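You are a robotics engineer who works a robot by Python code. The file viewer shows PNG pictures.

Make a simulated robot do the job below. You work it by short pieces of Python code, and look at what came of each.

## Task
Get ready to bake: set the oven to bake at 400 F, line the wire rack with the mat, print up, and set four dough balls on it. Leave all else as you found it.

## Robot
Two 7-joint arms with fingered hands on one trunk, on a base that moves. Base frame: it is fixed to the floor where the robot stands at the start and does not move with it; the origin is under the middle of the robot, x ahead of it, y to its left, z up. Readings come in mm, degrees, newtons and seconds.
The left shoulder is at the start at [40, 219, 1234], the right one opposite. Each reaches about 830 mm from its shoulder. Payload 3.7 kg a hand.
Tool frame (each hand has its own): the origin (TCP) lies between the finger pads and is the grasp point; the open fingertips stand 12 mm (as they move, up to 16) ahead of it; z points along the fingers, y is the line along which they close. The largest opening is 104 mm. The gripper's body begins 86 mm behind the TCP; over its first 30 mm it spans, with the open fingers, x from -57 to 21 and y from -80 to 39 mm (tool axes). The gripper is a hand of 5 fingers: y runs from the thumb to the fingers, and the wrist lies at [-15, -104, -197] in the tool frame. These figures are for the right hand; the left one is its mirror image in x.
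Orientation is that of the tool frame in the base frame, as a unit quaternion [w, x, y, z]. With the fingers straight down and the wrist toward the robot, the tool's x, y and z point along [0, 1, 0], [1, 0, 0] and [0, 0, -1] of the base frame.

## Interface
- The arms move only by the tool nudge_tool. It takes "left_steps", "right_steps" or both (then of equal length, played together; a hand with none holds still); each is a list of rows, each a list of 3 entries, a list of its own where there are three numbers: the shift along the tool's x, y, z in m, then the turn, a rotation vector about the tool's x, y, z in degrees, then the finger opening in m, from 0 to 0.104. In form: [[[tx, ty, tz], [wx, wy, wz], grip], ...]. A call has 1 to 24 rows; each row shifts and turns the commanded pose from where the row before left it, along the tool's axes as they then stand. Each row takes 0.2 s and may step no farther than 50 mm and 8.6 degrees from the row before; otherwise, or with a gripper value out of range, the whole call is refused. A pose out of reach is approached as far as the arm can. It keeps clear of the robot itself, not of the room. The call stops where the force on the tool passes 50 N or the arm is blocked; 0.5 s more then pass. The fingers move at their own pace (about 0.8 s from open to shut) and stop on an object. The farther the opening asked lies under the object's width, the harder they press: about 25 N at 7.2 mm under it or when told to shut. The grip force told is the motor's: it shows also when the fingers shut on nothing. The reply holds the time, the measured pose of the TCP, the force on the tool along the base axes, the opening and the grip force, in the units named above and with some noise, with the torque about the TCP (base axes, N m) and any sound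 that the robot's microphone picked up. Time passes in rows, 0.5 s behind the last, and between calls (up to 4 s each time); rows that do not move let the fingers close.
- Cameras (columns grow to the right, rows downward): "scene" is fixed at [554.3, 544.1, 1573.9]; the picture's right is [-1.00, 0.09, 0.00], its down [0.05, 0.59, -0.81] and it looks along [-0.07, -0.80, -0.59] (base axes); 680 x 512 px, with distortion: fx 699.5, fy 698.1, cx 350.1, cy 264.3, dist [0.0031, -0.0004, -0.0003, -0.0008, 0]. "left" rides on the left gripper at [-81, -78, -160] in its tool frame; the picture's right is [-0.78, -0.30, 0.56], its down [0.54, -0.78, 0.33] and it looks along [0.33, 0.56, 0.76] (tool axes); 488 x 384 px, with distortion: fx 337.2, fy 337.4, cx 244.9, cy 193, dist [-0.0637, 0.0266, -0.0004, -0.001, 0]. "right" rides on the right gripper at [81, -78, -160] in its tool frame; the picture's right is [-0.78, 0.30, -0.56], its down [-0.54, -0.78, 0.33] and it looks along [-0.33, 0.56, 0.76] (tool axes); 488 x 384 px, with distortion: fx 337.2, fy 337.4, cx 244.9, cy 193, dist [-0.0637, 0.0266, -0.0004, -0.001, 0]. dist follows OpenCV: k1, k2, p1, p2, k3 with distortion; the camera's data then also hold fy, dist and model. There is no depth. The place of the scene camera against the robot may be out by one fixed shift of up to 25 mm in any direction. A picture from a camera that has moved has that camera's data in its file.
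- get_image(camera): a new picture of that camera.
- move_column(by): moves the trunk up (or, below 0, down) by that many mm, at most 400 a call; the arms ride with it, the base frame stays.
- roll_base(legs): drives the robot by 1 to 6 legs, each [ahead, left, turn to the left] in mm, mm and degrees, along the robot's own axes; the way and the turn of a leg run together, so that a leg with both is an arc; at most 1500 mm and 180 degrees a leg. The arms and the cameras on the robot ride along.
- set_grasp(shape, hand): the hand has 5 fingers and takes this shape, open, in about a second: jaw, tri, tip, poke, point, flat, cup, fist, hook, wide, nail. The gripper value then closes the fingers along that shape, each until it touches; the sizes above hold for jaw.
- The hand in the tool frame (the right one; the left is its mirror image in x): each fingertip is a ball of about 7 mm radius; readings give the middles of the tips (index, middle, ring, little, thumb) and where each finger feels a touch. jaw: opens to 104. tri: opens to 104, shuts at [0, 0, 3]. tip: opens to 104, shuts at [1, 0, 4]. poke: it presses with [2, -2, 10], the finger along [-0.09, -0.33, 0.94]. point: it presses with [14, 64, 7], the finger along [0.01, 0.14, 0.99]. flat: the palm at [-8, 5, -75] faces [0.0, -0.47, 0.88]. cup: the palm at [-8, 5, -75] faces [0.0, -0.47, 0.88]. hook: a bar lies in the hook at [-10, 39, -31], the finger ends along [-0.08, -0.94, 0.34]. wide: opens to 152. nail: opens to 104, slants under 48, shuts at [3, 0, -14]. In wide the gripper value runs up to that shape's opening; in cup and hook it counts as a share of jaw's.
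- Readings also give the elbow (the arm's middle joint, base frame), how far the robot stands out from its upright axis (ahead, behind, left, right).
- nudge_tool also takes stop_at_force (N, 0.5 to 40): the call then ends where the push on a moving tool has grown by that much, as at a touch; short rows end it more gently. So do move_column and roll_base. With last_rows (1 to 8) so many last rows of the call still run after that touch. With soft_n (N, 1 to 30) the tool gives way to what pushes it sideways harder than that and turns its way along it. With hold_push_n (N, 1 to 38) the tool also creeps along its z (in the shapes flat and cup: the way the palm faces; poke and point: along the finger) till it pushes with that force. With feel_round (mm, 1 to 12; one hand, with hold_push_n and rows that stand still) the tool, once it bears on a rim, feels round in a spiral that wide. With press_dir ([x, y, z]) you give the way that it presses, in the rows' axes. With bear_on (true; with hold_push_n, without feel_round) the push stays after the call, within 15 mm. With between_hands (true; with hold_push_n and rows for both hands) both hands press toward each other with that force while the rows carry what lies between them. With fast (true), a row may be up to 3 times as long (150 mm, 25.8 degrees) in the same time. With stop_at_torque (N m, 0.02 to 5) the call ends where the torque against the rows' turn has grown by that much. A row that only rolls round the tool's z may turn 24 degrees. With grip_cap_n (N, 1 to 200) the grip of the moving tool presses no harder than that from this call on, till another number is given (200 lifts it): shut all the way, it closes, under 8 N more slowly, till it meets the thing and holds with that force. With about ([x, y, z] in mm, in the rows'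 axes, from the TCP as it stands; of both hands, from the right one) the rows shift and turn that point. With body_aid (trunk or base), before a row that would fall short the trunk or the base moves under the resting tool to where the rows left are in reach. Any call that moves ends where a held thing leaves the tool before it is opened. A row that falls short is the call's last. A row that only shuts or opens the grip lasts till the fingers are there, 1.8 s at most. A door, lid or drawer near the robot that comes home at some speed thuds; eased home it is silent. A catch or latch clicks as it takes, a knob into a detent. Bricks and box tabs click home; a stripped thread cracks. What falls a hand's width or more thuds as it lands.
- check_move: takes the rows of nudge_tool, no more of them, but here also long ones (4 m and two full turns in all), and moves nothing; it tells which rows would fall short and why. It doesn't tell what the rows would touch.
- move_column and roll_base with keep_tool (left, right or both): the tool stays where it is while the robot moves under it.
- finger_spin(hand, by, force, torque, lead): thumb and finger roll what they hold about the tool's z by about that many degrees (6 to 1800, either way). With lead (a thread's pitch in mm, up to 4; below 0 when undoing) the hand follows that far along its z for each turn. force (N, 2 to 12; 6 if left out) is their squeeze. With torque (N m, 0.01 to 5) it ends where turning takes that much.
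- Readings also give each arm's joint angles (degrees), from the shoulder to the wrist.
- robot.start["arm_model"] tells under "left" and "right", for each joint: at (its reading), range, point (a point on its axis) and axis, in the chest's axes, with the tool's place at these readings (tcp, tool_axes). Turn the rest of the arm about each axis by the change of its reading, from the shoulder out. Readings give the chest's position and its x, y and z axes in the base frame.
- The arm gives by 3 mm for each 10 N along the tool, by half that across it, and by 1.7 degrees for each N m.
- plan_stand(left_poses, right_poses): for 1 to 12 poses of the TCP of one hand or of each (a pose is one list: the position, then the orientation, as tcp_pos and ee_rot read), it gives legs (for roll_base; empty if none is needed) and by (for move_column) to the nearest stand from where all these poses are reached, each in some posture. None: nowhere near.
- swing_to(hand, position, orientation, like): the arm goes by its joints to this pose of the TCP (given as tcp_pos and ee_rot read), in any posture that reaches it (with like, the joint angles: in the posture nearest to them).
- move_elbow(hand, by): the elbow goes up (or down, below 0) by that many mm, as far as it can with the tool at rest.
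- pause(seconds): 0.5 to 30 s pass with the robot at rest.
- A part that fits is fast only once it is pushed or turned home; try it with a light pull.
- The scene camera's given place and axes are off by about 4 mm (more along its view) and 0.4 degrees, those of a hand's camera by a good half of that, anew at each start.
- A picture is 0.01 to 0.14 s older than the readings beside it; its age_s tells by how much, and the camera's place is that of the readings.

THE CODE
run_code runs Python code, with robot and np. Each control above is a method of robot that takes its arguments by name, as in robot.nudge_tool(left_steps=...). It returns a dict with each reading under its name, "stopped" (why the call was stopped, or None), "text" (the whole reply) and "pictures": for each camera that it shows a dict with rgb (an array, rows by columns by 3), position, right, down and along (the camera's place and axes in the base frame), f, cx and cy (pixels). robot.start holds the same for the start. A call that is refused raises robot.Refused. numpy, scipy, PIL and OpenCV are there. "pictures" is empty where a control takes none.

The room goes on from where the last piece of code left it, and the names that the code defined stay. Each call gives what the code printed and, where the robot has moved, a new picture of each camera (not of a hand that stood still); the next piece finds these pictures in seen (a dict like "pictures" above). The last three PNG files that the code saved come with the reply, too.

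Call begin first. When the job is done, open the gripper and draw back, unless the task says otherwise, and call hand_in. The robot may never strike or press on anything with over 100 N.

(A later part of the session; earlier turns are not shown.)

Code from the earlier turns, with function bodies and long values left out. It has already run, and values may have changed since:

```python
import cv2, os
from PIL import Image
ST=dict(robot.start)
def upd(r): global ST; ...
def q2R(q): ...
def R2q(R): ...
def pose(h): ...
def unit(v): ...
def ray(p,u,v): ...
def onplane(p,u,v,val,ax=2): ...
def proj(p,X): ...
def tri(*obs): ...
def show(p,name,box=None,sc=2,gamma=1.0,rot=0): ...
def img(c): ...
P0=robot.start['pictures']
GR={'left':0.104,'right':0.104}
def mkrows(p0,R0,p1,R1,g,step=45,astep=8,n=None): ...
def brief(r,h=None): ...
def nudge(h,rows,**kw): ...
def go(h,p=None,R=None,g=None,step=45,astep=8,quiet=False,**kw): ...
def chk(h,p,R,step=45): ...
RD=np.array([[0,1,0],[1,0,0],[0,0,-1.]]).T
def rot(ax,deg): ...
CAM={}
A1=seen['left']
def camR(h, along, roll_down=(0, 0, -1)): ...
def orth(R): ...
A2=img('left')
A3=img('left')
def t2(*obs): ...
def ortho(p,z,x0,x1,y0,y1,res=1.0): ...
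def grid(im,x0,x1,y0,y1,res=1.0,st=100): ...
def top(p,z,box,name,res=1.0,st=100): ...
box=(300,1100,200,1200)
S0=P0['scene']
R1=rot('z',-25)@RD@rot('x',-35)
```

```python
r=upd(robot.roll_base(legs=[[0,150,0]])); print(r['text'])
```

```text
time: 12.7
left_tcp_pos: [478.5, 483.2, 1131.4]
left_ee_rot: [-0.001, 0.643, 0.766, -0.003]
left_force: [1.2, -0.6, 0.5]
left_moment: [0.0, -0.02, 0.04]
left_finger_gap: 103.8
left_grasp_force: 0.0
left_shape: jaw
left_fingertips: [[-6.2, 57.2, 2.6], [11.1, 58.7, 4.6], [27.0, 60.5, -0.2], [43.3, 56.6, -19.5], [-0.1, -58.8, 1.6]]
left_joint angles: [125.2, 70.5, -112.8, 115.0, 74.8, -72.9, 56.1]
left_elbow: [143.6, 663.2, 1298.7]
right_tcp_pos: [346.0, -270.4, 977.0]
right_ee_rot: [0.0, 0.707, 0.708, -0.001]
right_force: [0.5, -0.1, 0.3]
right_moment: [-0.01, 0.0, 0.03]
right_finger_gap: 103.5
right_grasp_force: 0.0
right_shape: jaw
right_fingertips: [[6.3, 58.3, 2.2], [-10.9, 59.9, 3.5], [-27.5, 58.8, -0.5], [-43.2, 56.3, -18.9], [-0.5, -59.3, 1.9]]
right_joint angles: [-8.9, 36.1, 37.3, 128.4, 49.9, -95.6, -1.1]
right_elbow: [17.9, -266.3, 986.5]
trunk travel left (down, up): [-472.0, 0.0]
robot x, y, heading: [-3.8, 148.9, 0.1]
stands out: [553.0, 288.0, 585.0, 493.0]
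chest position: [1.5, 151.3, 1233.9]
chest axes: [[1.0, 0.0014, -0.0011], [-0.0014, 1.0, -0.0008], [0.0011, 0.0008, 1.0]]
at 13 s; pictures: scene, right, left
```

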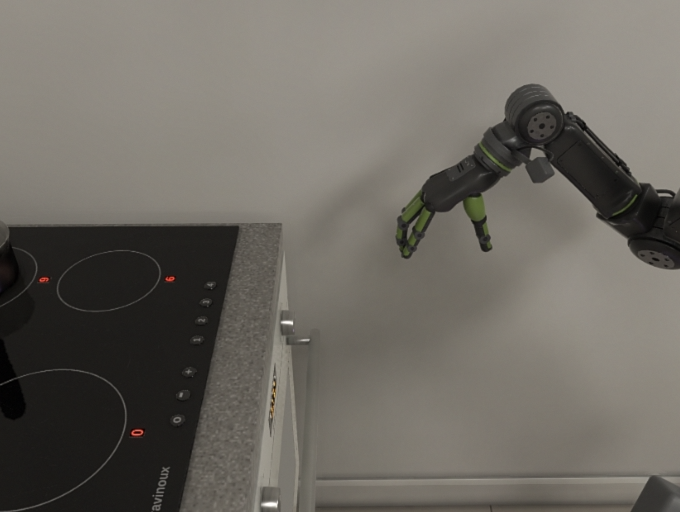

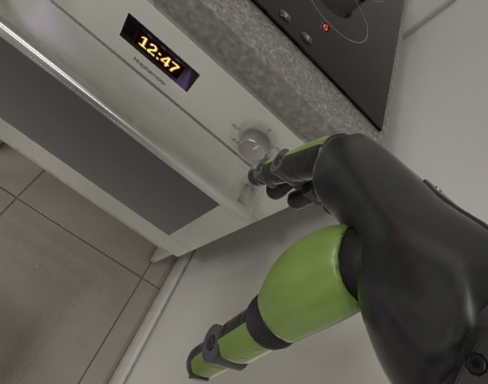

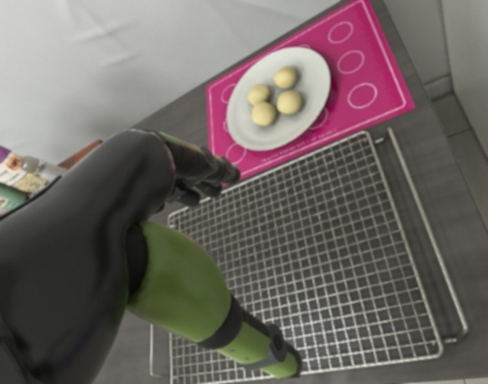

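```python
A5=seen['left']; B1=seen['right']
r=go('left',[450,450,1230])
r=upd(robot.move_column(by=-180)); brief(r)
R1=RD@rot('x',-45)
print(chk('right',[450,-330,830],R1))
```

```text
left pos [448.2, 448.4, 1227.0] q [-0.001, 0.643, 0.766, -0.002] F [-0.2, 0.3, 0.5] gap 103.8 gf 0.0 J [135.0, 65.1, -105.5, 113.9, 86.3, -86.0, 56.8]
  > left joints allow a turn about the tool's z of: [140.0, -120.0]
   err [-1.8 -1.6 -3. ] 0.1
left pos [447.3, 447.8, 1049.4] q [-0.001, 0.643, 0.766, -0.002] F [0.1, 0.5, -0.8] gap 103.8 gf 0.1 J [135.4, 65.0, -105.8, 113.9, 86.4, -86.0, 56.8]
right pos [346.6, -272.4, 798.2] q [0.0, 0.707, 0.708, 0.0] F [0.4, 0.0, -0.3] gap 103.5 gf 0.2 J [-8.9, 36.1, 37.3, 128.3, 49.9, -95.5, -1.0]
every row is in reach
right fingertips at the last pose, as now bent (base frame): [[493.0, -323.0, 867.0], [494.0, -340.0, 867.0], [491.0, -357.0, 870.0], [476.0, -372.0, 882.0], [409.0, -329.0, 785.0]]
at 17 s; pictures: scene, right, left
```

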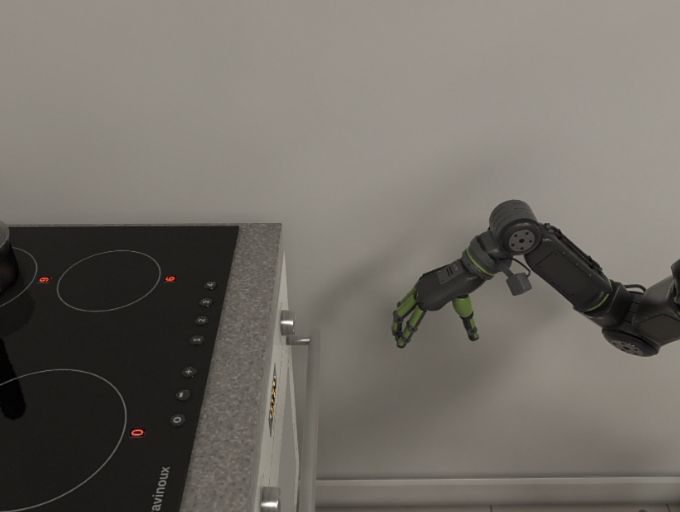

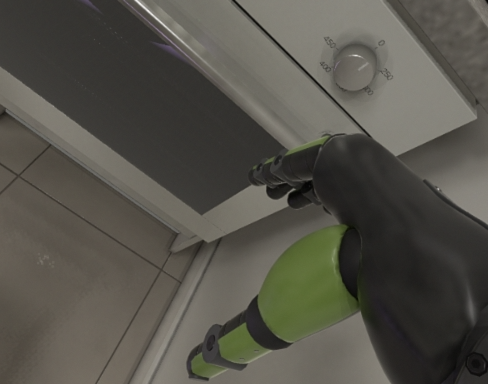

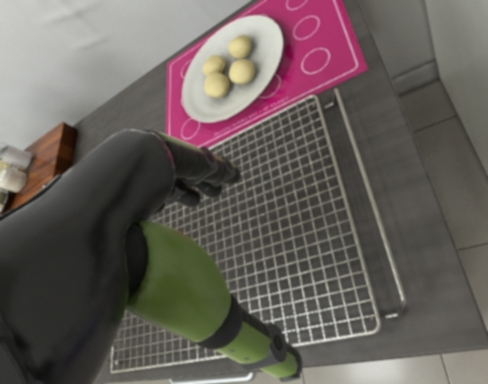

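```python
A6=seen['left']; B2=seen['right']
r=go('right',[440,-330,790],RD@rot('x',-35))
B3=img('right'); show(B3,'a',sc=2,gamma=.8)
r=go('right',[470,-10,790],RD@rot('x',-35))
B4=img('right'); show(B4,'b',sc=2,gamma=.8)
```

```text
right pos [439.6, -328.6, 788.5] q [0.21, 0.674, 0.675, 0.213] F [0.2, 0.1, -0.9] gap 103.7 gf 0.1 J [-7.5, 21.9, 42.8, 111.3, 60.7, -55.5, -33.1]
  > right joints allow a turn about the tool's z of: [70.0, -190.0]
   err [-0.4  1.4 -1.5] 0.3
right pos [469.9, -9.7, 789.0] q [0.214, 0.675, 0.672, 0.214] F [0.1, 0.1, 0.2] gap 103.7 gf 0.0 J [-3.8, 11.1, -16.6, 131.8, -16.4, -57.0, 24.0]
  > right joints allow a turn about the tool's z of: [20.0, -310.0]
   err [-0.1  0.3 -1. ] 0.4
at 21 s; pictures: scene, right, a.png, b.png
```

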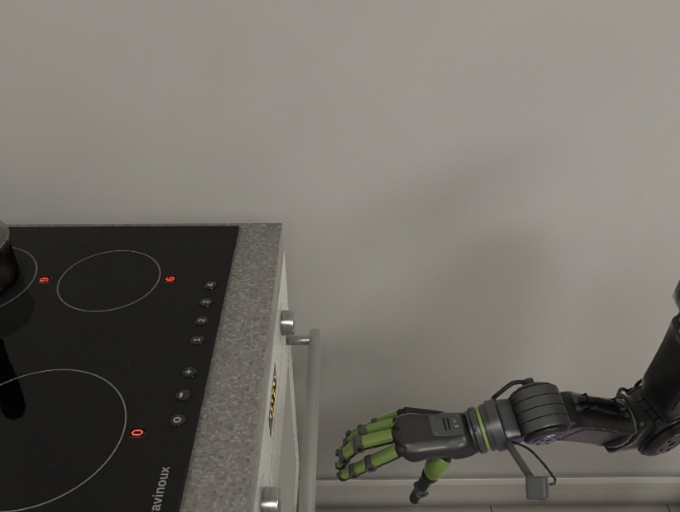

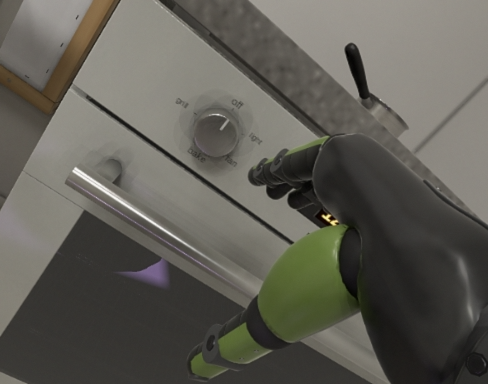

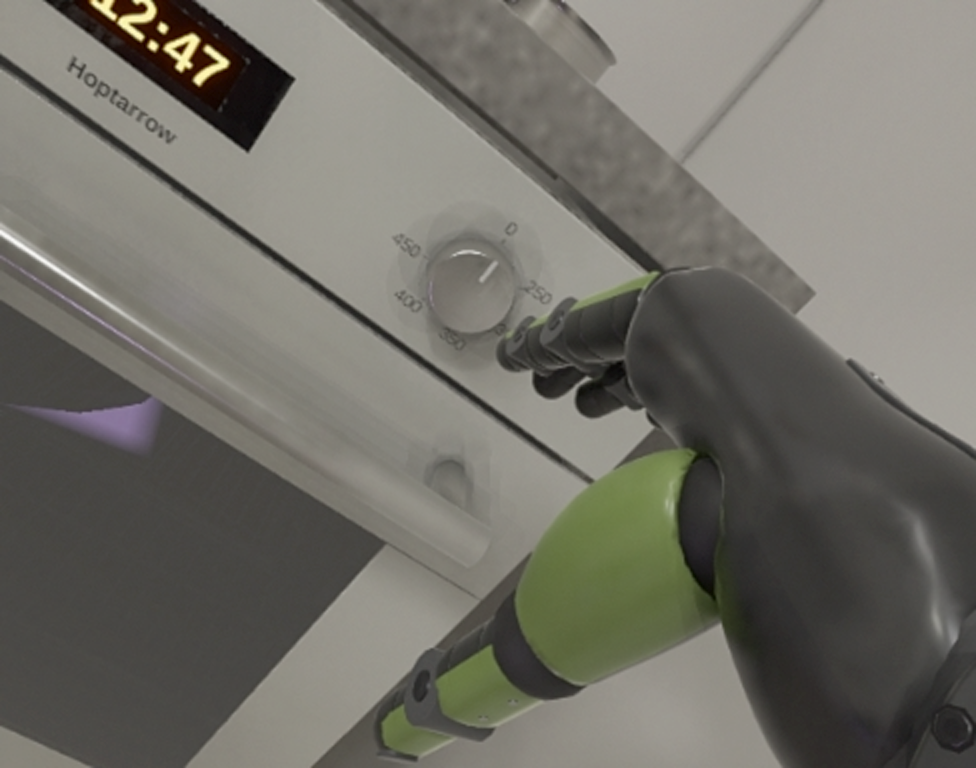

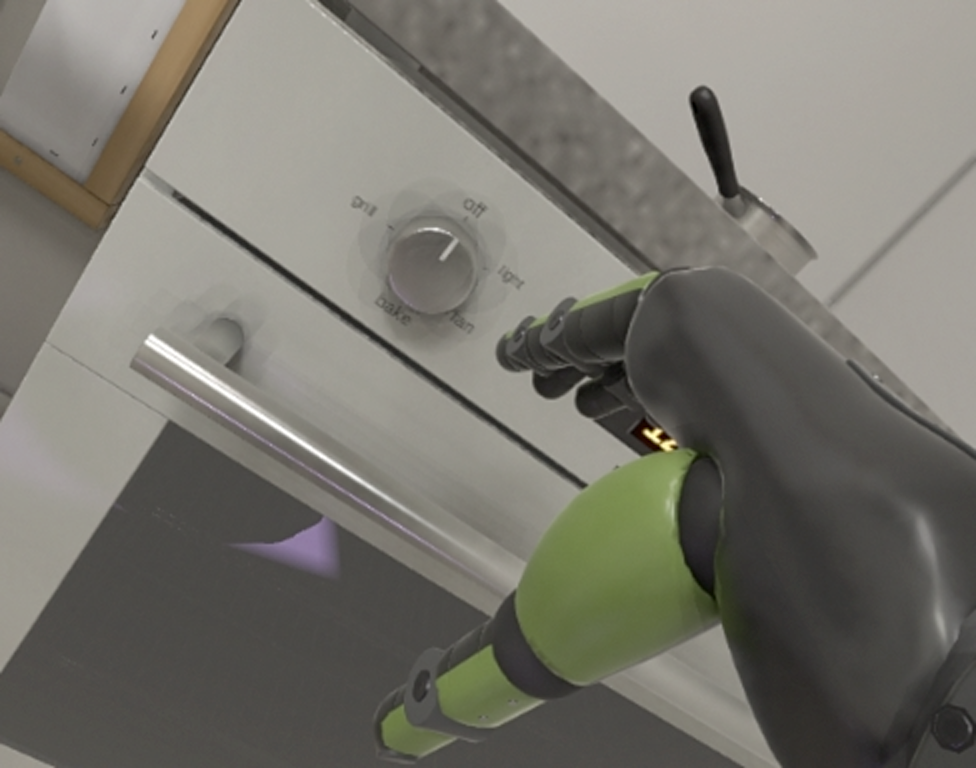

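```python
r=go('right',[440,-110,850],RD@rot('x',-20))
B5=img('right'); show(B5,'a',sc=2,gamma=.8)
r=go('right',[450,40,800],rot('z',-5)@RD@rot('x',-5))
B6=img('right'); show(B6,'b',sc=2,gamma=.8)
show(B2,'c',sc=2,gamma=.8)
```

```text
right pos [439.8, -109.7, 850.1] q [0.124, 0.696, 0.697, 0.121] F [-0.2, 0.5, 0.1] gap 103.7 gf 0.1 J [9.1, 27.0, 2.3, 140.2, 19.3, -89.8, 18.8]
  > right joints allow a turn about the tool's z of: [70.0, -240.0]
   err [-0.2  0.3  0.1] 0.3
right pos [450.8, 39.9, 801.7] q [0.032, 0.737, 0.675, 0.029] F [0.2, 0.2, 0.4] gap 103.7 gf 0.1 J [27.2, 12.7, -32.4, 126.0, -0.3, -108.9, 38.1]
  > right joints allow a turn about the tool's z of: [30.0, -250.0]
   err [ 0.8 -0.1  1.7] 0.1
at 23 s; pictures: scene, right, a.png, b.png, c.png
```

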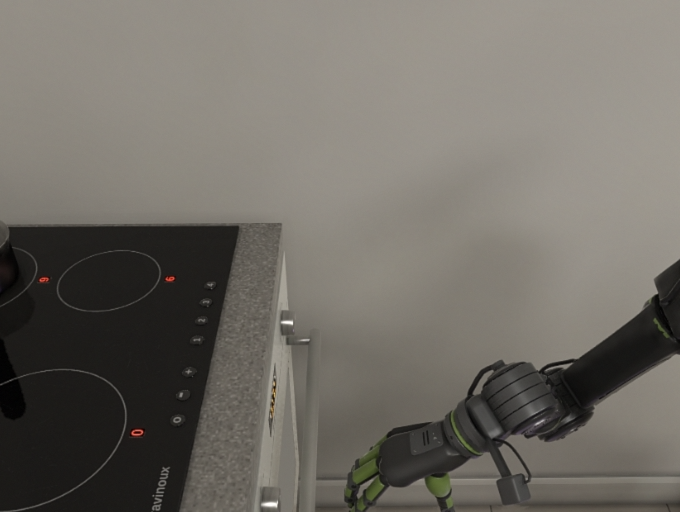

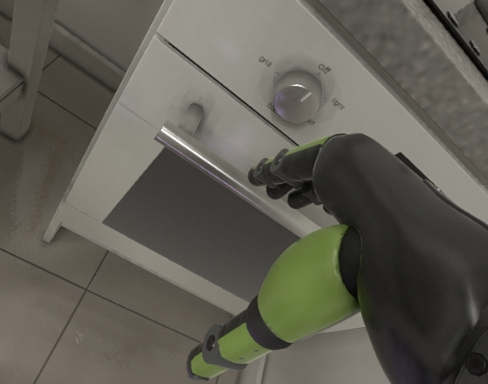

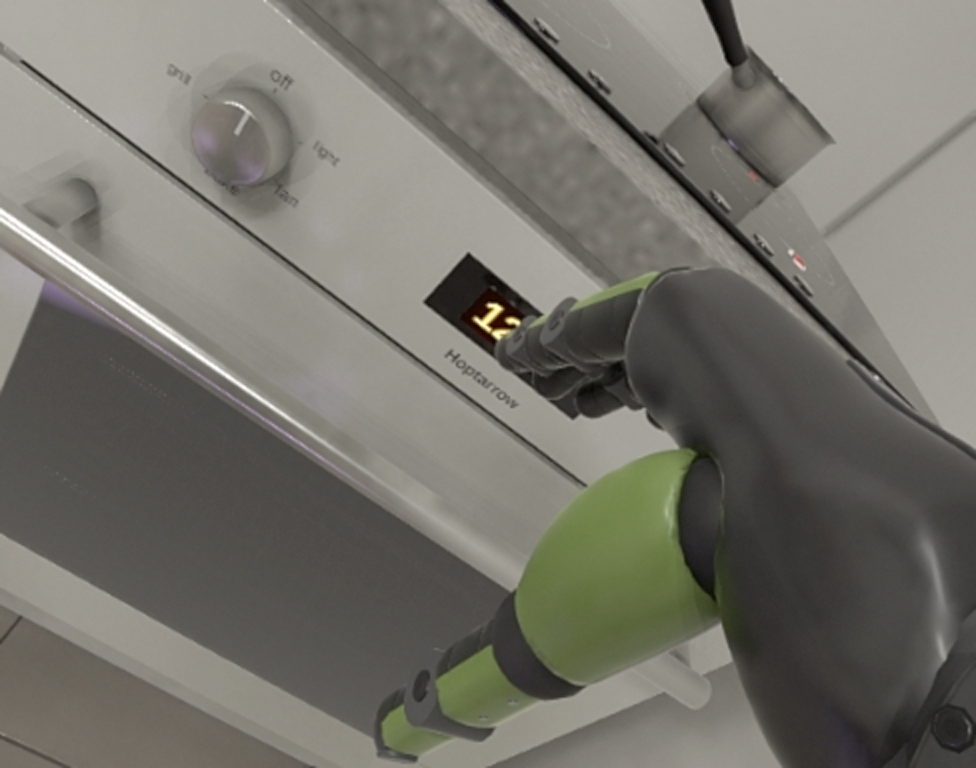

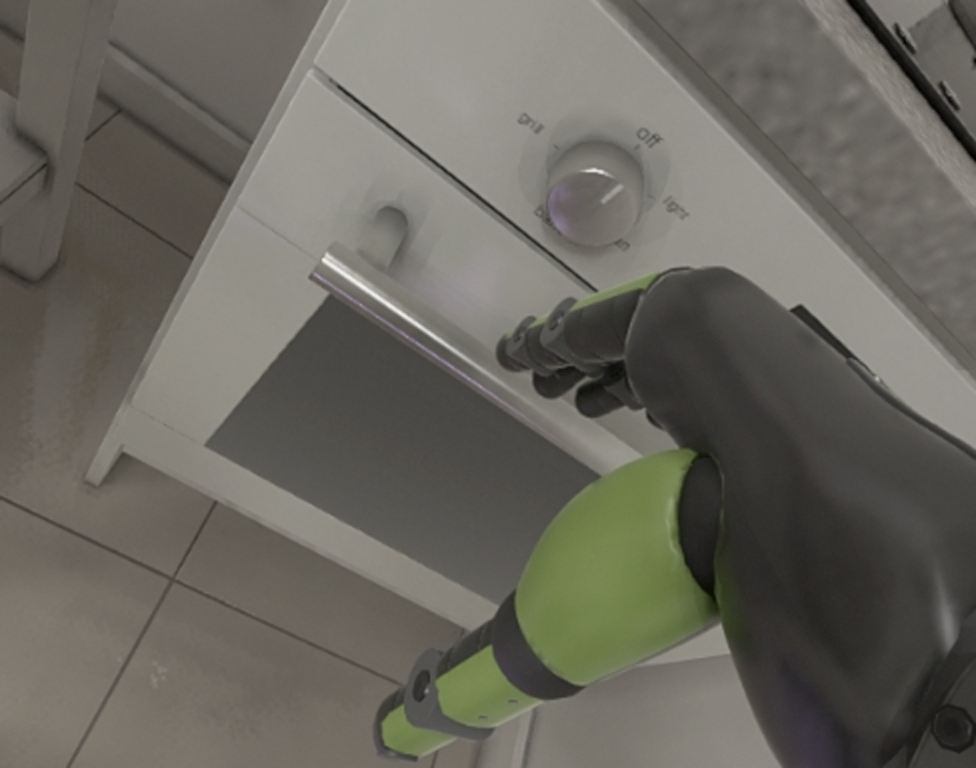

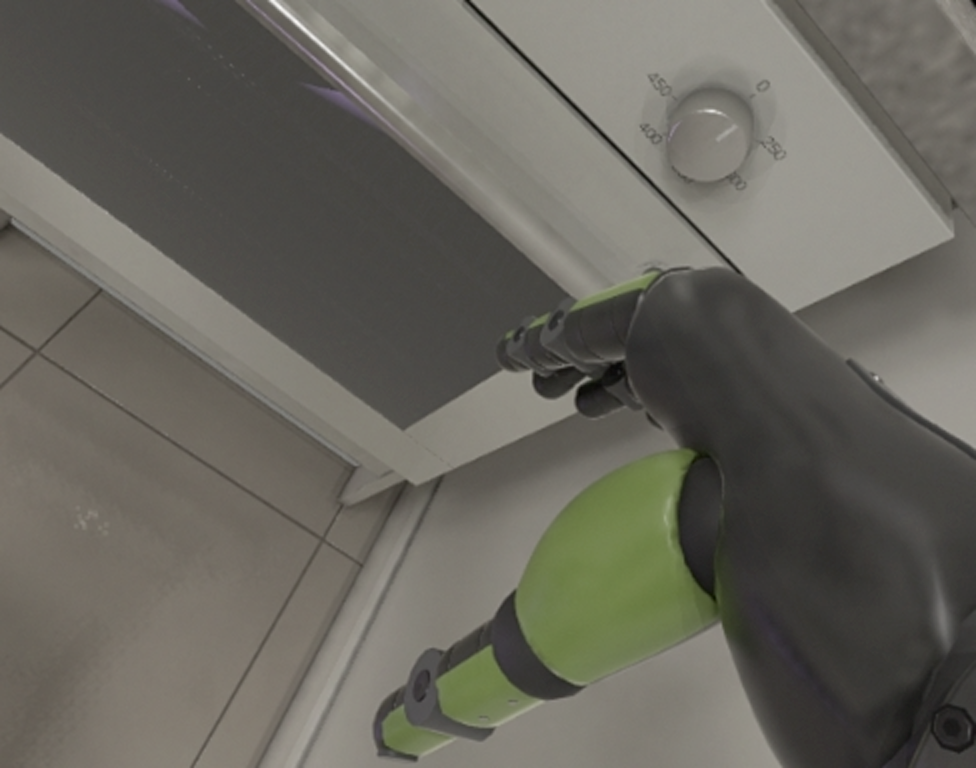

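```python
print('Lknob face',t2((B4,431,270),(B5,228,143),(B6,588,207)))
print('Lptr in',t2((B4,441,260),(B5,237,134),(B6,602,201)))
print('Lptr out',t2((B4,456,238),(B5,247,111),(B6,622,185)))
print('off',t2((B4,474,207),(B5,281,79),(B6,649,139)))
print('grill',t2((B4,363,206),(B5,179,74),(B6,530,123)))
print('light',t2((B4,511,277),(B5,326,154),(B6,676,208)))
print('Rknob face',t2((B3,471,293),(B2,705,146),(P0['right'],310,157)))
print('Rptr in',t2((B3,480,283),(B2,717,140),(P0['right'],318,153)))
print('0',t2((B3,511,229),(B2,763,86),(P0['right'],349,110)))
print('250',t2((B3,538,291),(B2,772,148),(P0['right'],377,158)))
print('450',t2((B3,406,244),(B2,659,84),(P0['right'],283,109)))
print('handle endL',t2((B4,142,351),(B6,320,265)))
print('handle endR',t2((B3,483,549),(B5,703,695),(P0['right'],332,328)))
```

```text
Lknob face (array([602.36 ,  19.929, 803.463]), [0.7, 0.8, 0.5])
Lptr in (array([602.001,  18.577, 810.017]), [0.5, 0.9, 0.4])
Lptr out (array([600.764,  19.302, 822.311]), [1.0, 1.3, 0.8])
off (array([622.373,  17.361, 834.512]), [0.8, 1.2, 0.9])
grill (array([627.294,  57.044, 803.199]), [0.6, 1.1, 0.7])
light (array([620.804, -16.322, 819.341]), [0.4, 0.8, 0.6])
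Rknob face (array([ 572.218, -317.956,  805.369]), [1.0, 1.9, 1.8])
Rptr in (array([ 574.311, -319.84 ,  810.715]), [0.9, 2.0, 1.1])
0 (array([ 594.758, -320.417,  835.435]), [1.2, 2.0, 0.9])
250 (array([ 592.797, -349.498,  819.849]), [1.7, 2.6, 1.0])
450 (array([ 597.552, -286.435,  799.39 ]), [1.3, 2.2, 1.0])
handle endL (array([575.668,  97.708, 710.818]), [0.3, 0.3])
handle endR (array([ 537.238, -392.143,  716.004]), [1.3, 1.2, 1.0])
at 23 s; pictures: none, as the robot has not moved
```

```python
RZ=rot('z',-4.6); N=RZ[:,0]; T=RZ[:,1]; UP=np.array([0,0,1.])
KL=np.array([602,19,803.5]);KR=np.array([573,-319,804.5])
def sample(p,Pw):
    sh=Pw.shape[:2]; Pn=Pw.reshape(-1,3)-p['position']
    c=np.stack([Pn@p['right'],Pn@p['down'],Pn@p['along']],1)
    x=c[:,0]/c[:,2];y=c[:,1]/c[:,2];r2=x*x+y*y;k1,k2,p1,p2,k3=p['dist']
    f=1+k1*r2+k2*r2*r2
    u=p['f']*(x*f+2*p1*x*y+p2*(r2+2*x*x))+p['cx'];v=p.get('fy',p['f'])*(y*f+p1*(r2+2*y*y)+2*p2*x*y)+p['cy']
    return cv2.remap(p['rgb'],u.reshape(sh).astype(np.float32),v.reshape(sh).astype(np.float32),cv2.INTER_CUBIC)
def panel(p,K,depth,half=60,res=.25,marks=None):
    a=np.arange(-half,half,res);A,B=np.meshgrid(a,a)
    im=sample(p,K+N*depth-A[...,None]*T-B[...,None]*UP)
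    im=np.clip((im.astype(float)-40)*1.7,0,255).astype(np.uint8)
    c=len(a)//2; cv2.drawMarker(im,(c,c),(255,0,0),cv2.MARKER_CROSS,10,1)
    for m in marks or []:
        d=np.array([np.sin(np.radians(m)),-np.cos(np.radians(m))])
        cv2.line(im,tuple((c+d*48/res).astype(int).tolist()),tuple((c+d*58/res).astype(int).tolist()),(255,0,0),1)
    return im
Image.fromarray(np.vstack([np.hstack([panel(B4,KL,21,marks=[0,67.5,135,202.5,270]),panel(B4,KL,0)]),np.hstack([panel(B3,KR,21,marks=[0,54,108,162,216,270]),panel(B3,KR,0)])])).save('a.png')
```

```text
at 23 s; pictures: a.png
```

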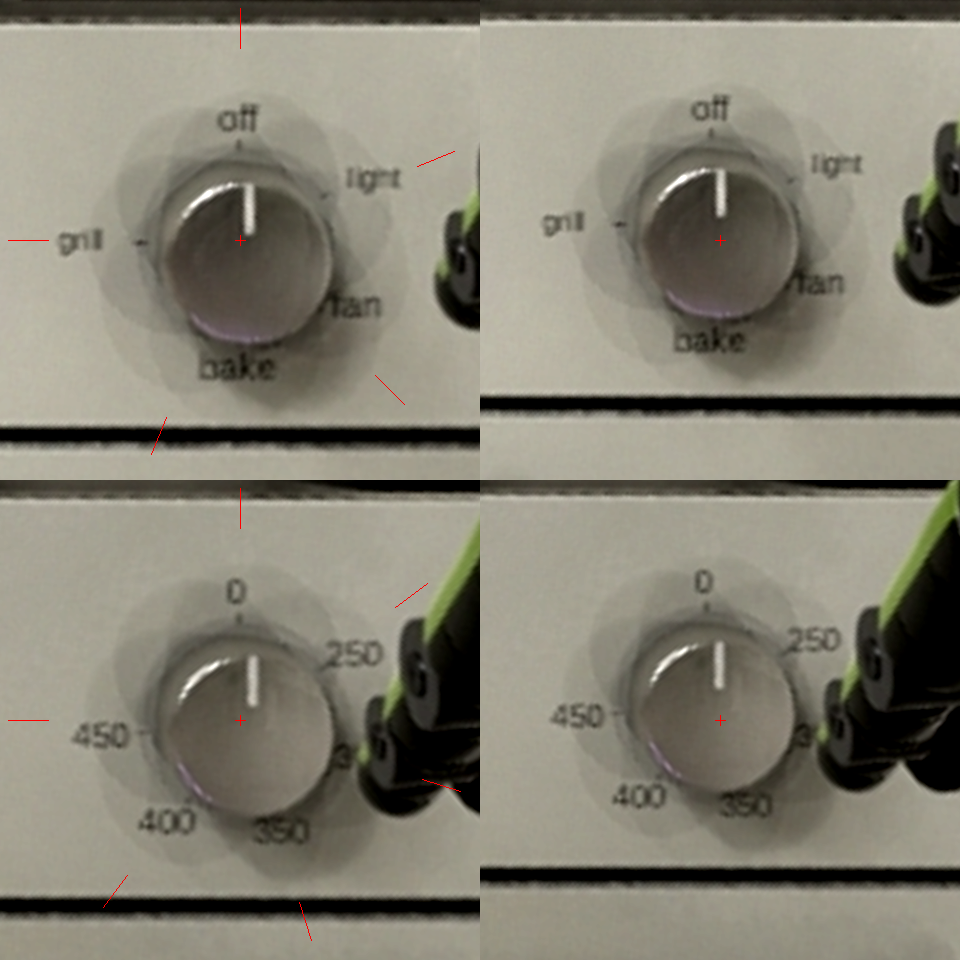

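```python
def Rk(phi): return RZ@RD@rot('x',-90)@rot('z',phi)
def chkpath(h,poses,g=None):
    p0,R0=pose(h);rows=[]
    for p,R in poses:
        rows+=mkrows(p0,R0,np.array(p,float),R,g or GR[h],n=1);p0,R0=np.array(p,float),R
    return robot.check_move(**{h+'_steps':rows})['text']
print(chkpath('right',[(KL-N*90,Rk(0)),(KL+N*4,Rk(0))]+[(KL+N*4,Rk(a)) for a in range(30,211,30)]))
print(chkpath('right',[(KL-N*90,Rk(0)),(KL+N*4,Rk(0))]+[(KL+N*4,Rk(-a)) for a in range(30,181,30)]))
print(chkpath('right',[(KR-N*90,Rk(0)),(KR+N*4,Rk(0))]+[(KR+N*4,Rk(a)) for a in range(30,211,30)]))
print(chkpath('right',[(KR-N*90,Rk(0)),(KR+N*4,Rk(0))]+[(KR+N*4,Rk(-a)) for a in range(30,181,30)]))
```

```text
right hand would fall short: row 6, 7, 8, 9 (row 6: the arm would meet the robot's body; short by 0.0 mm and 28.0 degrees; another posture of the arm reaches the last pose; with body_aid the robot looks for a place from which the rows are in reach)
right fingertips at the last pose, as now bent (base frame): [[611.0, 42.0, 749.0], [613.0, 57.0, 757.0], [610.0, 72.0, 765.0], [592.0, 86.0, 774.0], [606.0, -11.0, 853.0]]
every row is in reach
right fingertips at the last pose, as now bent (base frame): [[608.0, 13.0, 744.0], [611.0, 29.0, 743.0], [608.0, 47.0, 743.0], [590.0, 63.0, 745.0], [608.0, 18.0, 861.0]]
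right hand would fall short: row 7, 8, 9 (row 7: joint 5 at its end (1 is at the shoulder); short by 1.0 mm and 21.0 degrees; another posture of the arm reaches the last pose; with body_aid the robot looks for a place from which the rows are in reach)
right fingertips at the last pose, as now bent (base frame): [[582.0, -296.0, 750.0], [584.0, -281.0, 757.0], [582.0, -266.0, 766.0], [564.0, -252.0, 775.0], [577.0, -349.0, 854.0]]
every row is in reach
right fingertips at the last pose, as now bent (base frame): [[580.0, -326.0, 745.0], [582.0, -309.0, 744.0], [580.0, -291.0, 744.0], [562.0, -275.0, 746.0], [579.0, -320.0, 862.0]]
at 23 s; pictures: scene
```

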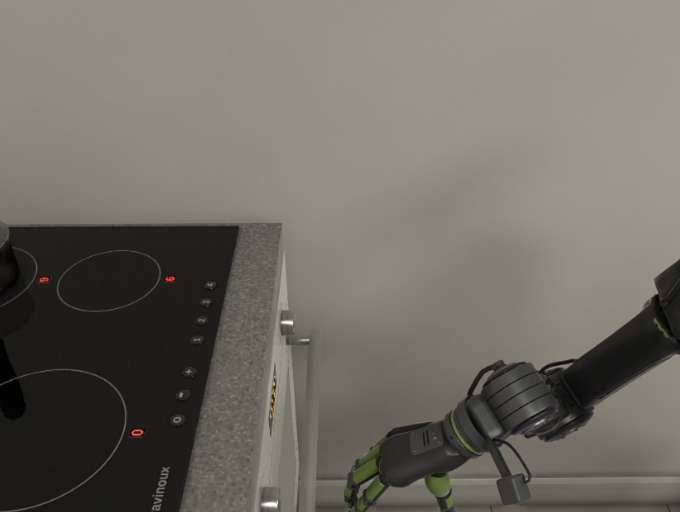

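```python
r=upd(robot.set_grasp(shape='tri',hand='right')); print(ST['right_fingertips'])
r=go('right',KL-N*110,Rk(0),g=0.066)
r=go('right',KL-N*70,Rk(-120))
print(ST['right_fingertips'],ST['right_elbow'])
B7=img('right')
Image.fromarray(np.hstack([panel(B7,KL,21),panel(B7,KL,0)])).save('a.png')
```

```text
[[7.8, 57.8, 3.2], [-8.6, 58.8, 4.9], [-25.6, -6.0, -51.7], [-35.8, -9.1, -55.0], [-0.5, -59.3, 1.9]]
right pos [491.9, 27.0, 804.0] q [0.516, 0.521, 0.482, 0.479] F [0.5, -0.6, -0.9] gap 66.2 gf 0.0 J [10.6, 25.0, -54.0, 94.0, -111.8, -69.2, 120.4]
  > right joints allow a turn about the tool's z of: [100.0, -70.0]
   err [-0.454 -0.822  0.5  ] 0.5
right pos [533.0, 25.5, 803.1] q [0.678, -0.156, 0.686, -0.212] F [0.0, -0.5, 0.0] gap 66.2 gf 0.1 J [50.4, 51.3, -82.1, 119.0, -15.9, -40.0, -32.8]
  > right joints allow a turn about the tool's z of: [40.0, -140.0]
   err [ 0.775  0.886 -0.4  ] 0.6
[[8.7, 40.1, 4.5], [-8.6, 39.5, 3.7], [-24.7, -7.5, -55.8], [-36.9, -7.9, -62.4], [0.2, -40.7, 2.5]] [206.2, -304.2, 922.5]
at 31 s; pictures: scene, right, a.png
```

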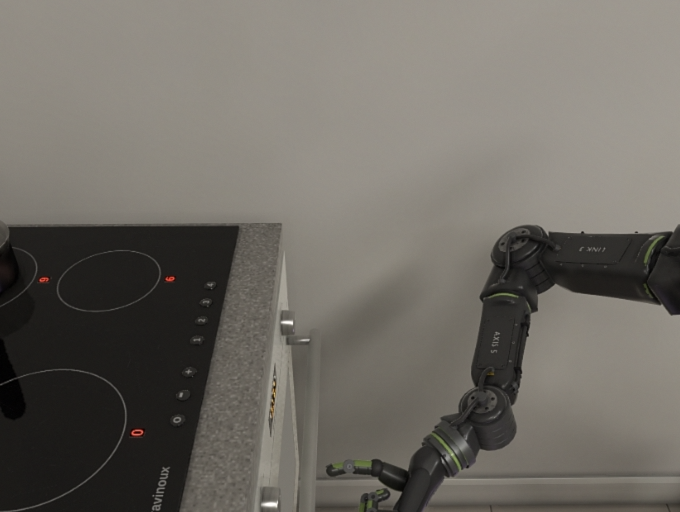

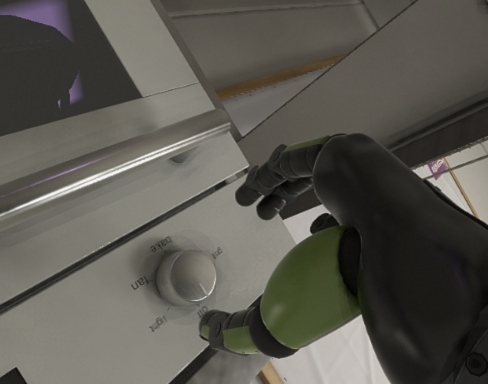

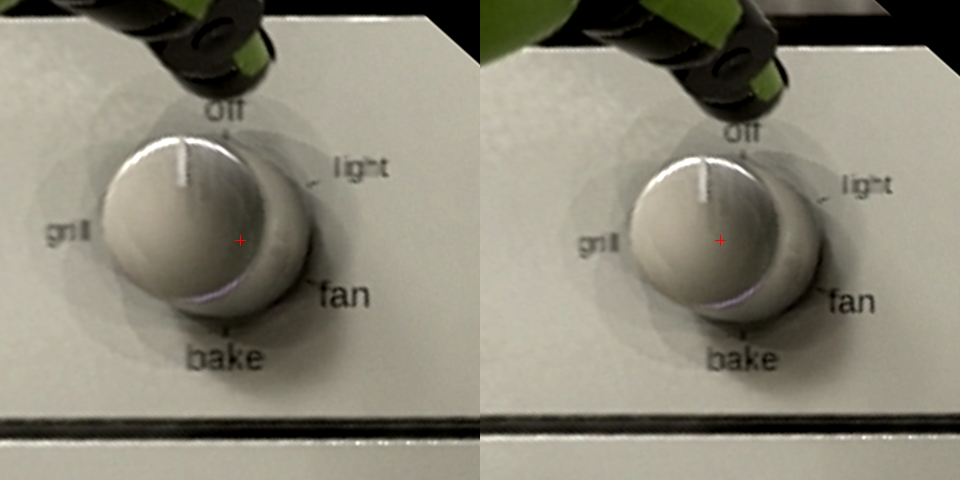

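```python
V=[(B7,pose('right'))]
for a in(-60,0,60):
    r=go('right',KL-N*70,Rk(a),quiet=True)
    p=img('right');V.append((p,pose('right')));brief(r,'right')
Image.fromarray(np.vstack([np.hstack([panel(v[0],KL,0,half=45) for v in V]),np.hstack([panel(v[0],KL,21,half=45) for v in V])])).save('a.png')
```

```text
right pos [533.1, 23.3, 804.8] q [0.688, 0.214, 0.676, 0.154] F [-0.3, -0.9, 0.3] gap 66.2 gf 0.1 J [12.5, 37.8, -45.4, 104.3, -108.7, -27.0, 77.1]
  > right joints allow a turn about the tool's z of: [160.0, -10.0]
right pos [531.5, 25.9, 803.0] q [0.521, 0.519, 0.478, 0.481] F [-0.5, 0.7, -1.2] gap 66.2 gf 0.1 J [14.6, 21.7, -51.3, 86.5, -113.1, -66.8, 124.7]
  > right joints allow a turn about the tool's z of: [100.0, -70.0]
right pos [531.9, 24.5, 803.7] q [0.211, 0.69, 0.156, 0.674] F [0.7, 0.1, -0.9] gap 66.2 gf 0.1 J [12.7, 3.7, -43.6, 85.1, -96.1, -80.6, 156.2]
  > right joints allow a turn about the tool's z of: [40.0, -130.0]
at 37 s; pictures: scene, right, a.png
```

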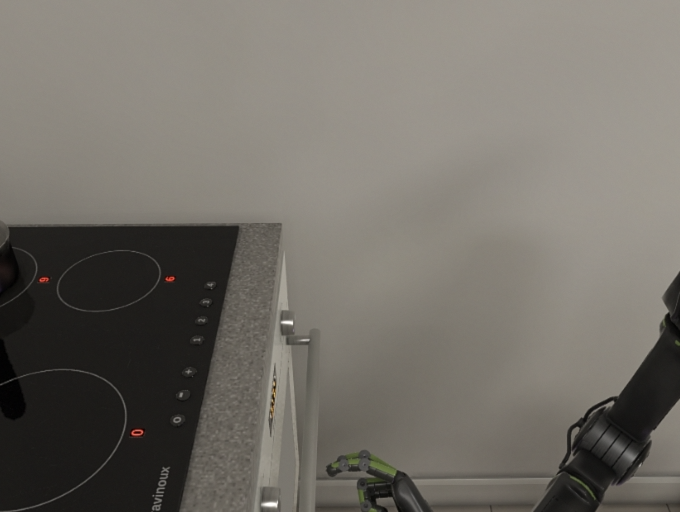

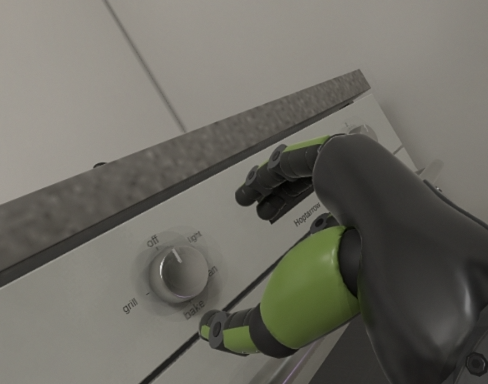

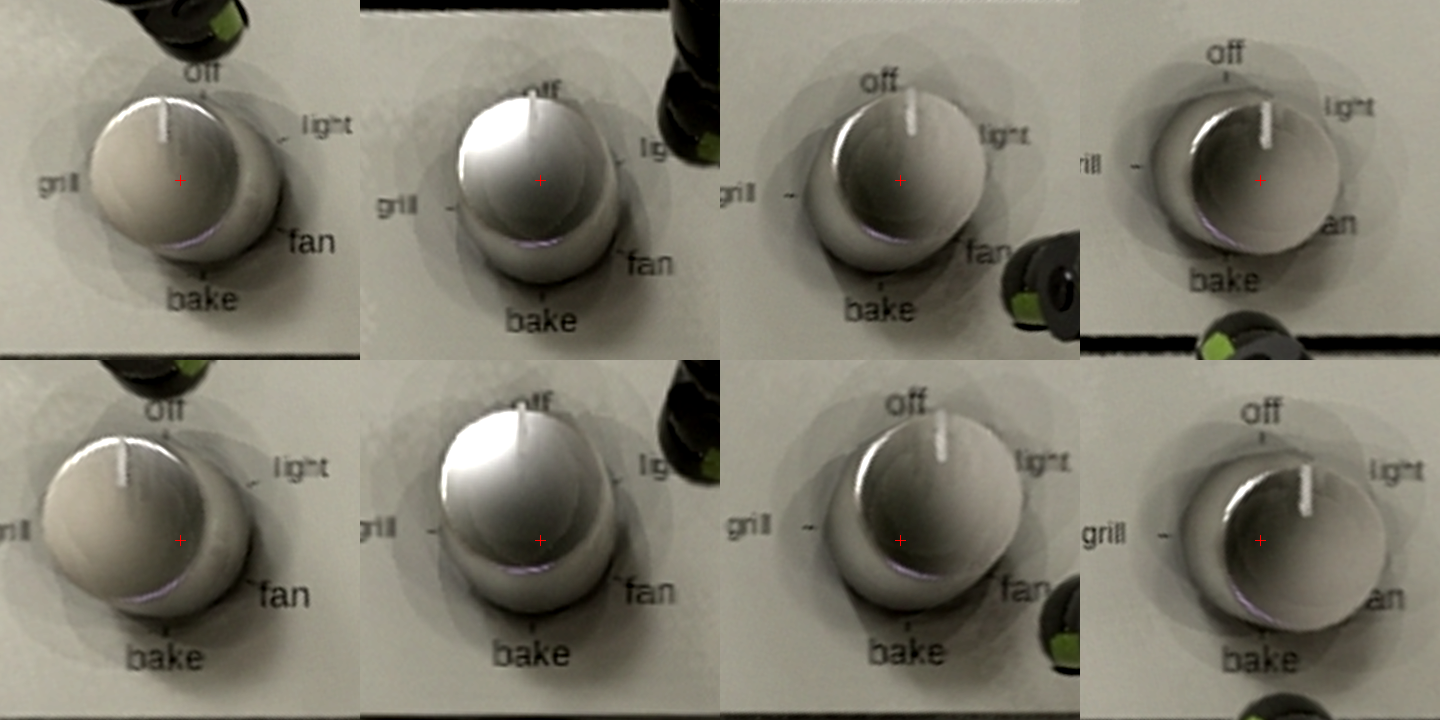

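```python
KL=np.array([602,20.4,804.8]); KR=np.array([573,-317.6,805.6])
r=go('right',KL-N*60,Rk(-120),g=0.06)
r=go('right',KL-N*15,Rk(-120))
r=go('right',KL+N*5,Rk(-120),step=5,stop_at_force=4)
p=img('right');show(p,'a',sc=2,gamma=.8)
```

```text
right pos [542.1, 24.8, 804.7] q [0.676, -0.158, 0.689, -0.209] F [-0.2, -0.1, -0.4] gap 59.8 gf 0.1 J [53.7, 51.1, -84.6, 117.5, -14.9, -38.9, -31.2]
  > right joints allow a turn about the tool's z of: [40.0, -150.0]
   err [-0.093 -0.412 -0.1  ] 0.4
right pos [586.5, 21.2, 804.4] q [0.676, -0.153, 0.689, -0.21] F [0.5, -0.5, 0.3] gap 59.8 gf 0.0 J [56.8, 47.6, -83.8, 108.4, -11.5, -33.6, -31.9]
  > right joints allow a turn about the tool's z of: [80.0, -160.0]
   err [-0.548 -0.403 -0.4  ] 0.3
right pos [607.8, 20.2, 804.2] q [0.674, -0.157, 0.691, -0.211] F [0.5, -0.2, 0.2] gap 59.8 gf 0.1 J [59.2, 46.1, -84.6, 104.1, -8.7, -30.5, -33.1]
  > right joints allow a turn about the tool's z of: [90.0, -170.0]
   err [ 0.816  0.201 -0.6  ] 0.3
at 45 s; pictures: scene, right, a.png
```

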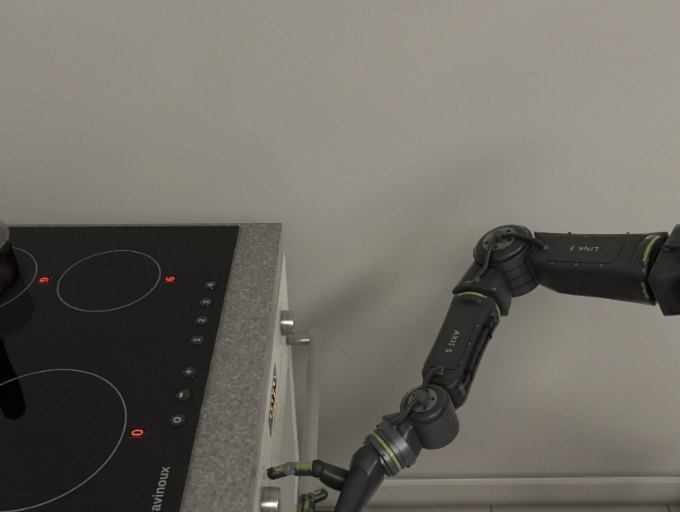

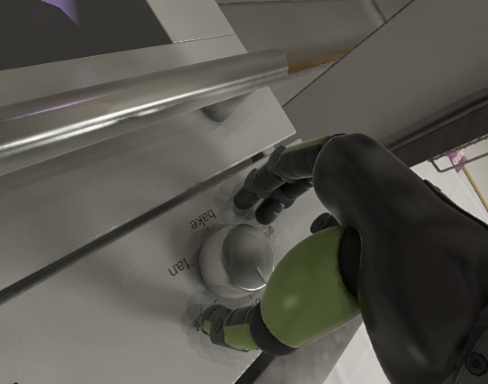

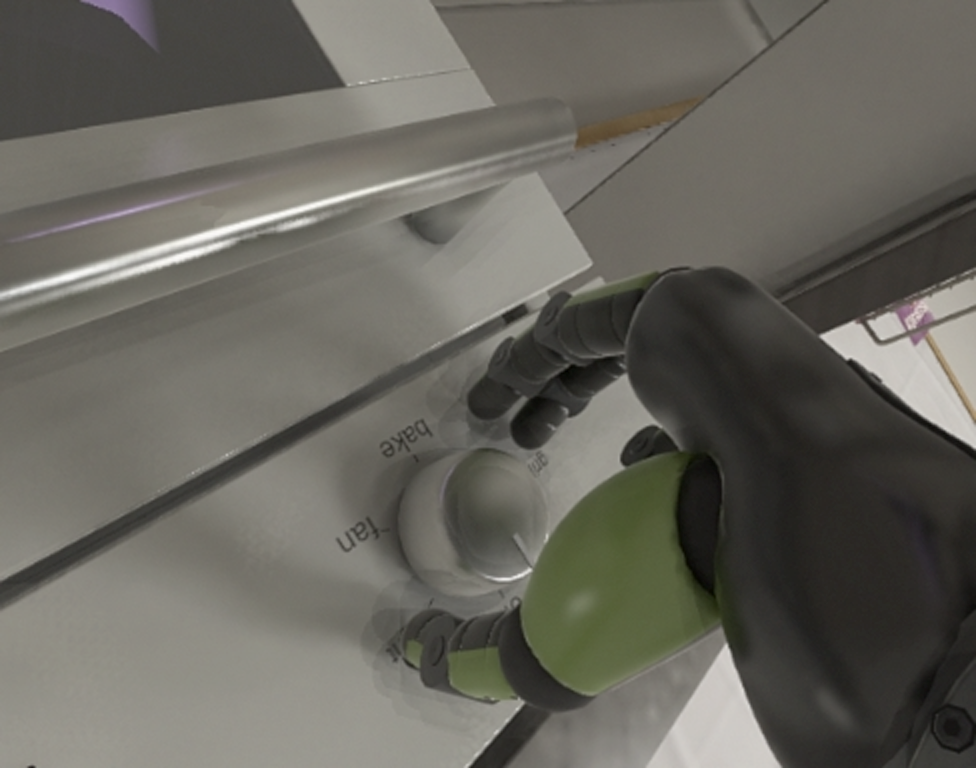

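```python
def still(h,g,n=1,**kw): return nudge(h,[[[0,0,0],[0,0,0],g]]*n,**kw)
r=still('right',0.0,3,grip_cap_n=18); brief(r,'right'); print(ST['right_fingertips'])
r=nudge('right',[[[0,0,0],[0,0,6],0.0]]*10,stop_at_torque=0.8); brief(r,'right'); print(ST['right_moment'])
p=img('right');Image.fromarray(np.hstack([panel(p,KL,21),panel(p,KL,0)])).save('a.png')
```

```text
right pos [607.7, 20.0, 804.1] q [0.672, -0.156, 0.692, -0.211] F [0.2, 0.5, -0.7] gap 29.4 gf 17.8 J [59.2, 46.2, -84.6, 104.1, -8.7, -30.6, -33.0]
  > right joints allow a turn about the tool's z of: [90.0, -170.0]
[[8.4, 21.6, 5.6], [-9.2, 21.7, 4.5], [-25.1, -6.5, -61.4], [-35.3, -7.7, -67.0], [-0.4, -26.0, 3.5]]
right pos [607.2, 20.3, 805.5] q [0.69, 0.211, 0.675, 0.156] F [2.4, 0.7, 2.1] gap 29.7 gf 18.0 J [10.4, 11.0, -13.6, 89.3, -39.2, 18.3, -9.6]
  > right joints allow a turn about the tool's z of: [40.0, -230.0]
[-0.03, -0.09, 0.06]
at 49 s; pictures: scene, right, a.png
```

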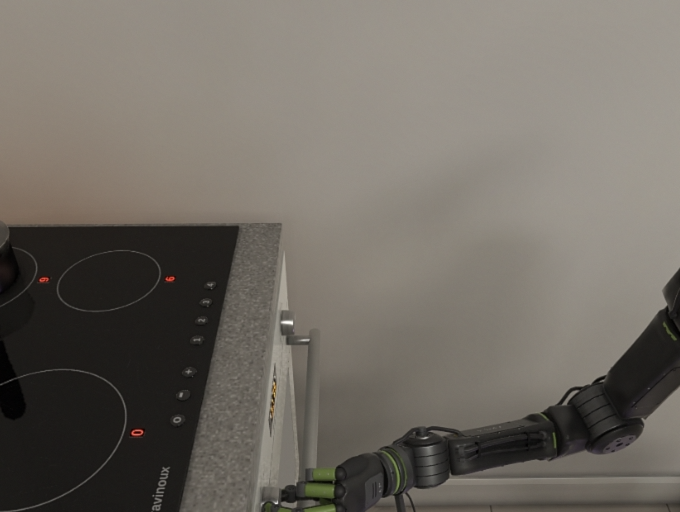

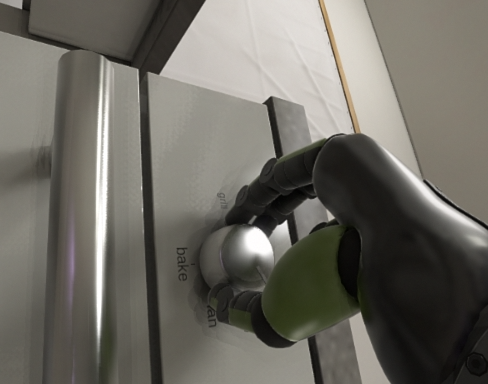

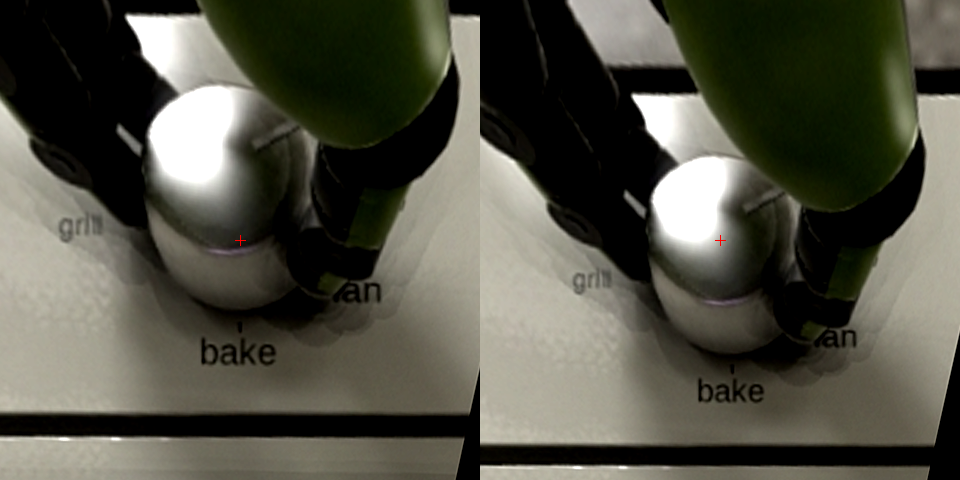

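```python
print(r['text'])
rows=[[[0,0,0],[0,0,6],0.0]]*20
t=robot.check_move(right_steps=rows)['text'];print(t)
if 'every row' in t:
    r=nudge('right',rows,stop_at_torque=0.8); brief(r,'right'); print(ST['right_moment'])
    p=img('right');Image.fromarray(np.hstack([panel(p,KL,21),panel(p,KL,0)])).save('a.png')
```

```text
time: 49.3
left_tcp_pos: [449.0, 450.0, 1048.3]
left_ee_rot: [-0.001, 0.643, 0.766, -0.003]
left_force: [0.1, 0.3, 0.3]
left_moment: [-0.03, -0.02, -0.01]
left_finger_gap: 103.8
left_grasp_force: 0.1
left_shape: jaw
left_fingertips: [[-6.2, 57.2, 2.6], [11.1, 58.7, 4.6], [27.0, 60.5, -0.2], [43.3, 56.6, -19.5], [-0.1, -58.8, 1.6]]
left_joint angles: [135.4, 65.0, -105.8, 113.9, 86.5, -86.0, 56.8]
left_elbow: [146.7, 647.8, 1160.5]
right_tcp_pos: [607.2, 20.3, 805.5]
right_ee_rot: [0.69, 0.211, 0.675, 0.156]
right_force: [2.4, 0.7, 2.1]
right_moment: [-0.03, -0.09, 0.06]
right_finger_gap: 29.7
right_grasp_force: 18.0
right_shape: tri
right_fingertips: [[8.8, 20.7, 3.9], [-9.2, 21.7, 4.5], [-25.7, -3.7, -65.6], [-36.9, -6.3, -69.2], [0.6, -25.3, 2.7]]
right_touch: [[6.8, 17.3, 5.0], [-7.0, 18.4, 4.6], -, -, [1.5, -20.3, 3.1]]
right_joint angles: [10.4, 11.0, -13.6, 89.3, -39.2, 18.3, -9.6]
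right_elbow: [117.7, -124.5, 752.1]
right joints allow a turn about the tool's z of: [40.0, -230.0]
trunk travel left (down, up): [-292.0, 180.0]
robot x, y, heading: [-3.8, 148.7, 0.1]
stands out: [623.0, 402.0, 571.0, 336.0]
chest position: [1.5, 151.0, 1053.3]
chest axes: [[1.0, 0.0013, -0.0009], [-0.0013, 1.0, -0.0015], [0.0009, 0.0015, 1.0]]
every row is in reach
right fingertips at the last pose, as now bent (base frame): [[610.0, 6.0, 824.0], [609.0, -3.0, 809.0], [540.0, 17.0, 782.0], [536.0, 13.0, 770.0], [611.0, 42.0, 794.0]]
right pos [607.0, 18.6, 807.7] q [0.209, 0.69, 0.153, 0.676] F [1.1, 0.4, 5.7] gap 31.0 gf 18.3 J [18.9, -7.3, -27.3, 69.7, 73.3, 67.2, -16.6]
  > right joints allow a turn about the tool's z of: [0.0, -350.0]
[0.0, -0.02, 0.02]
at 54 s; pictures: scene, right, a.png
```

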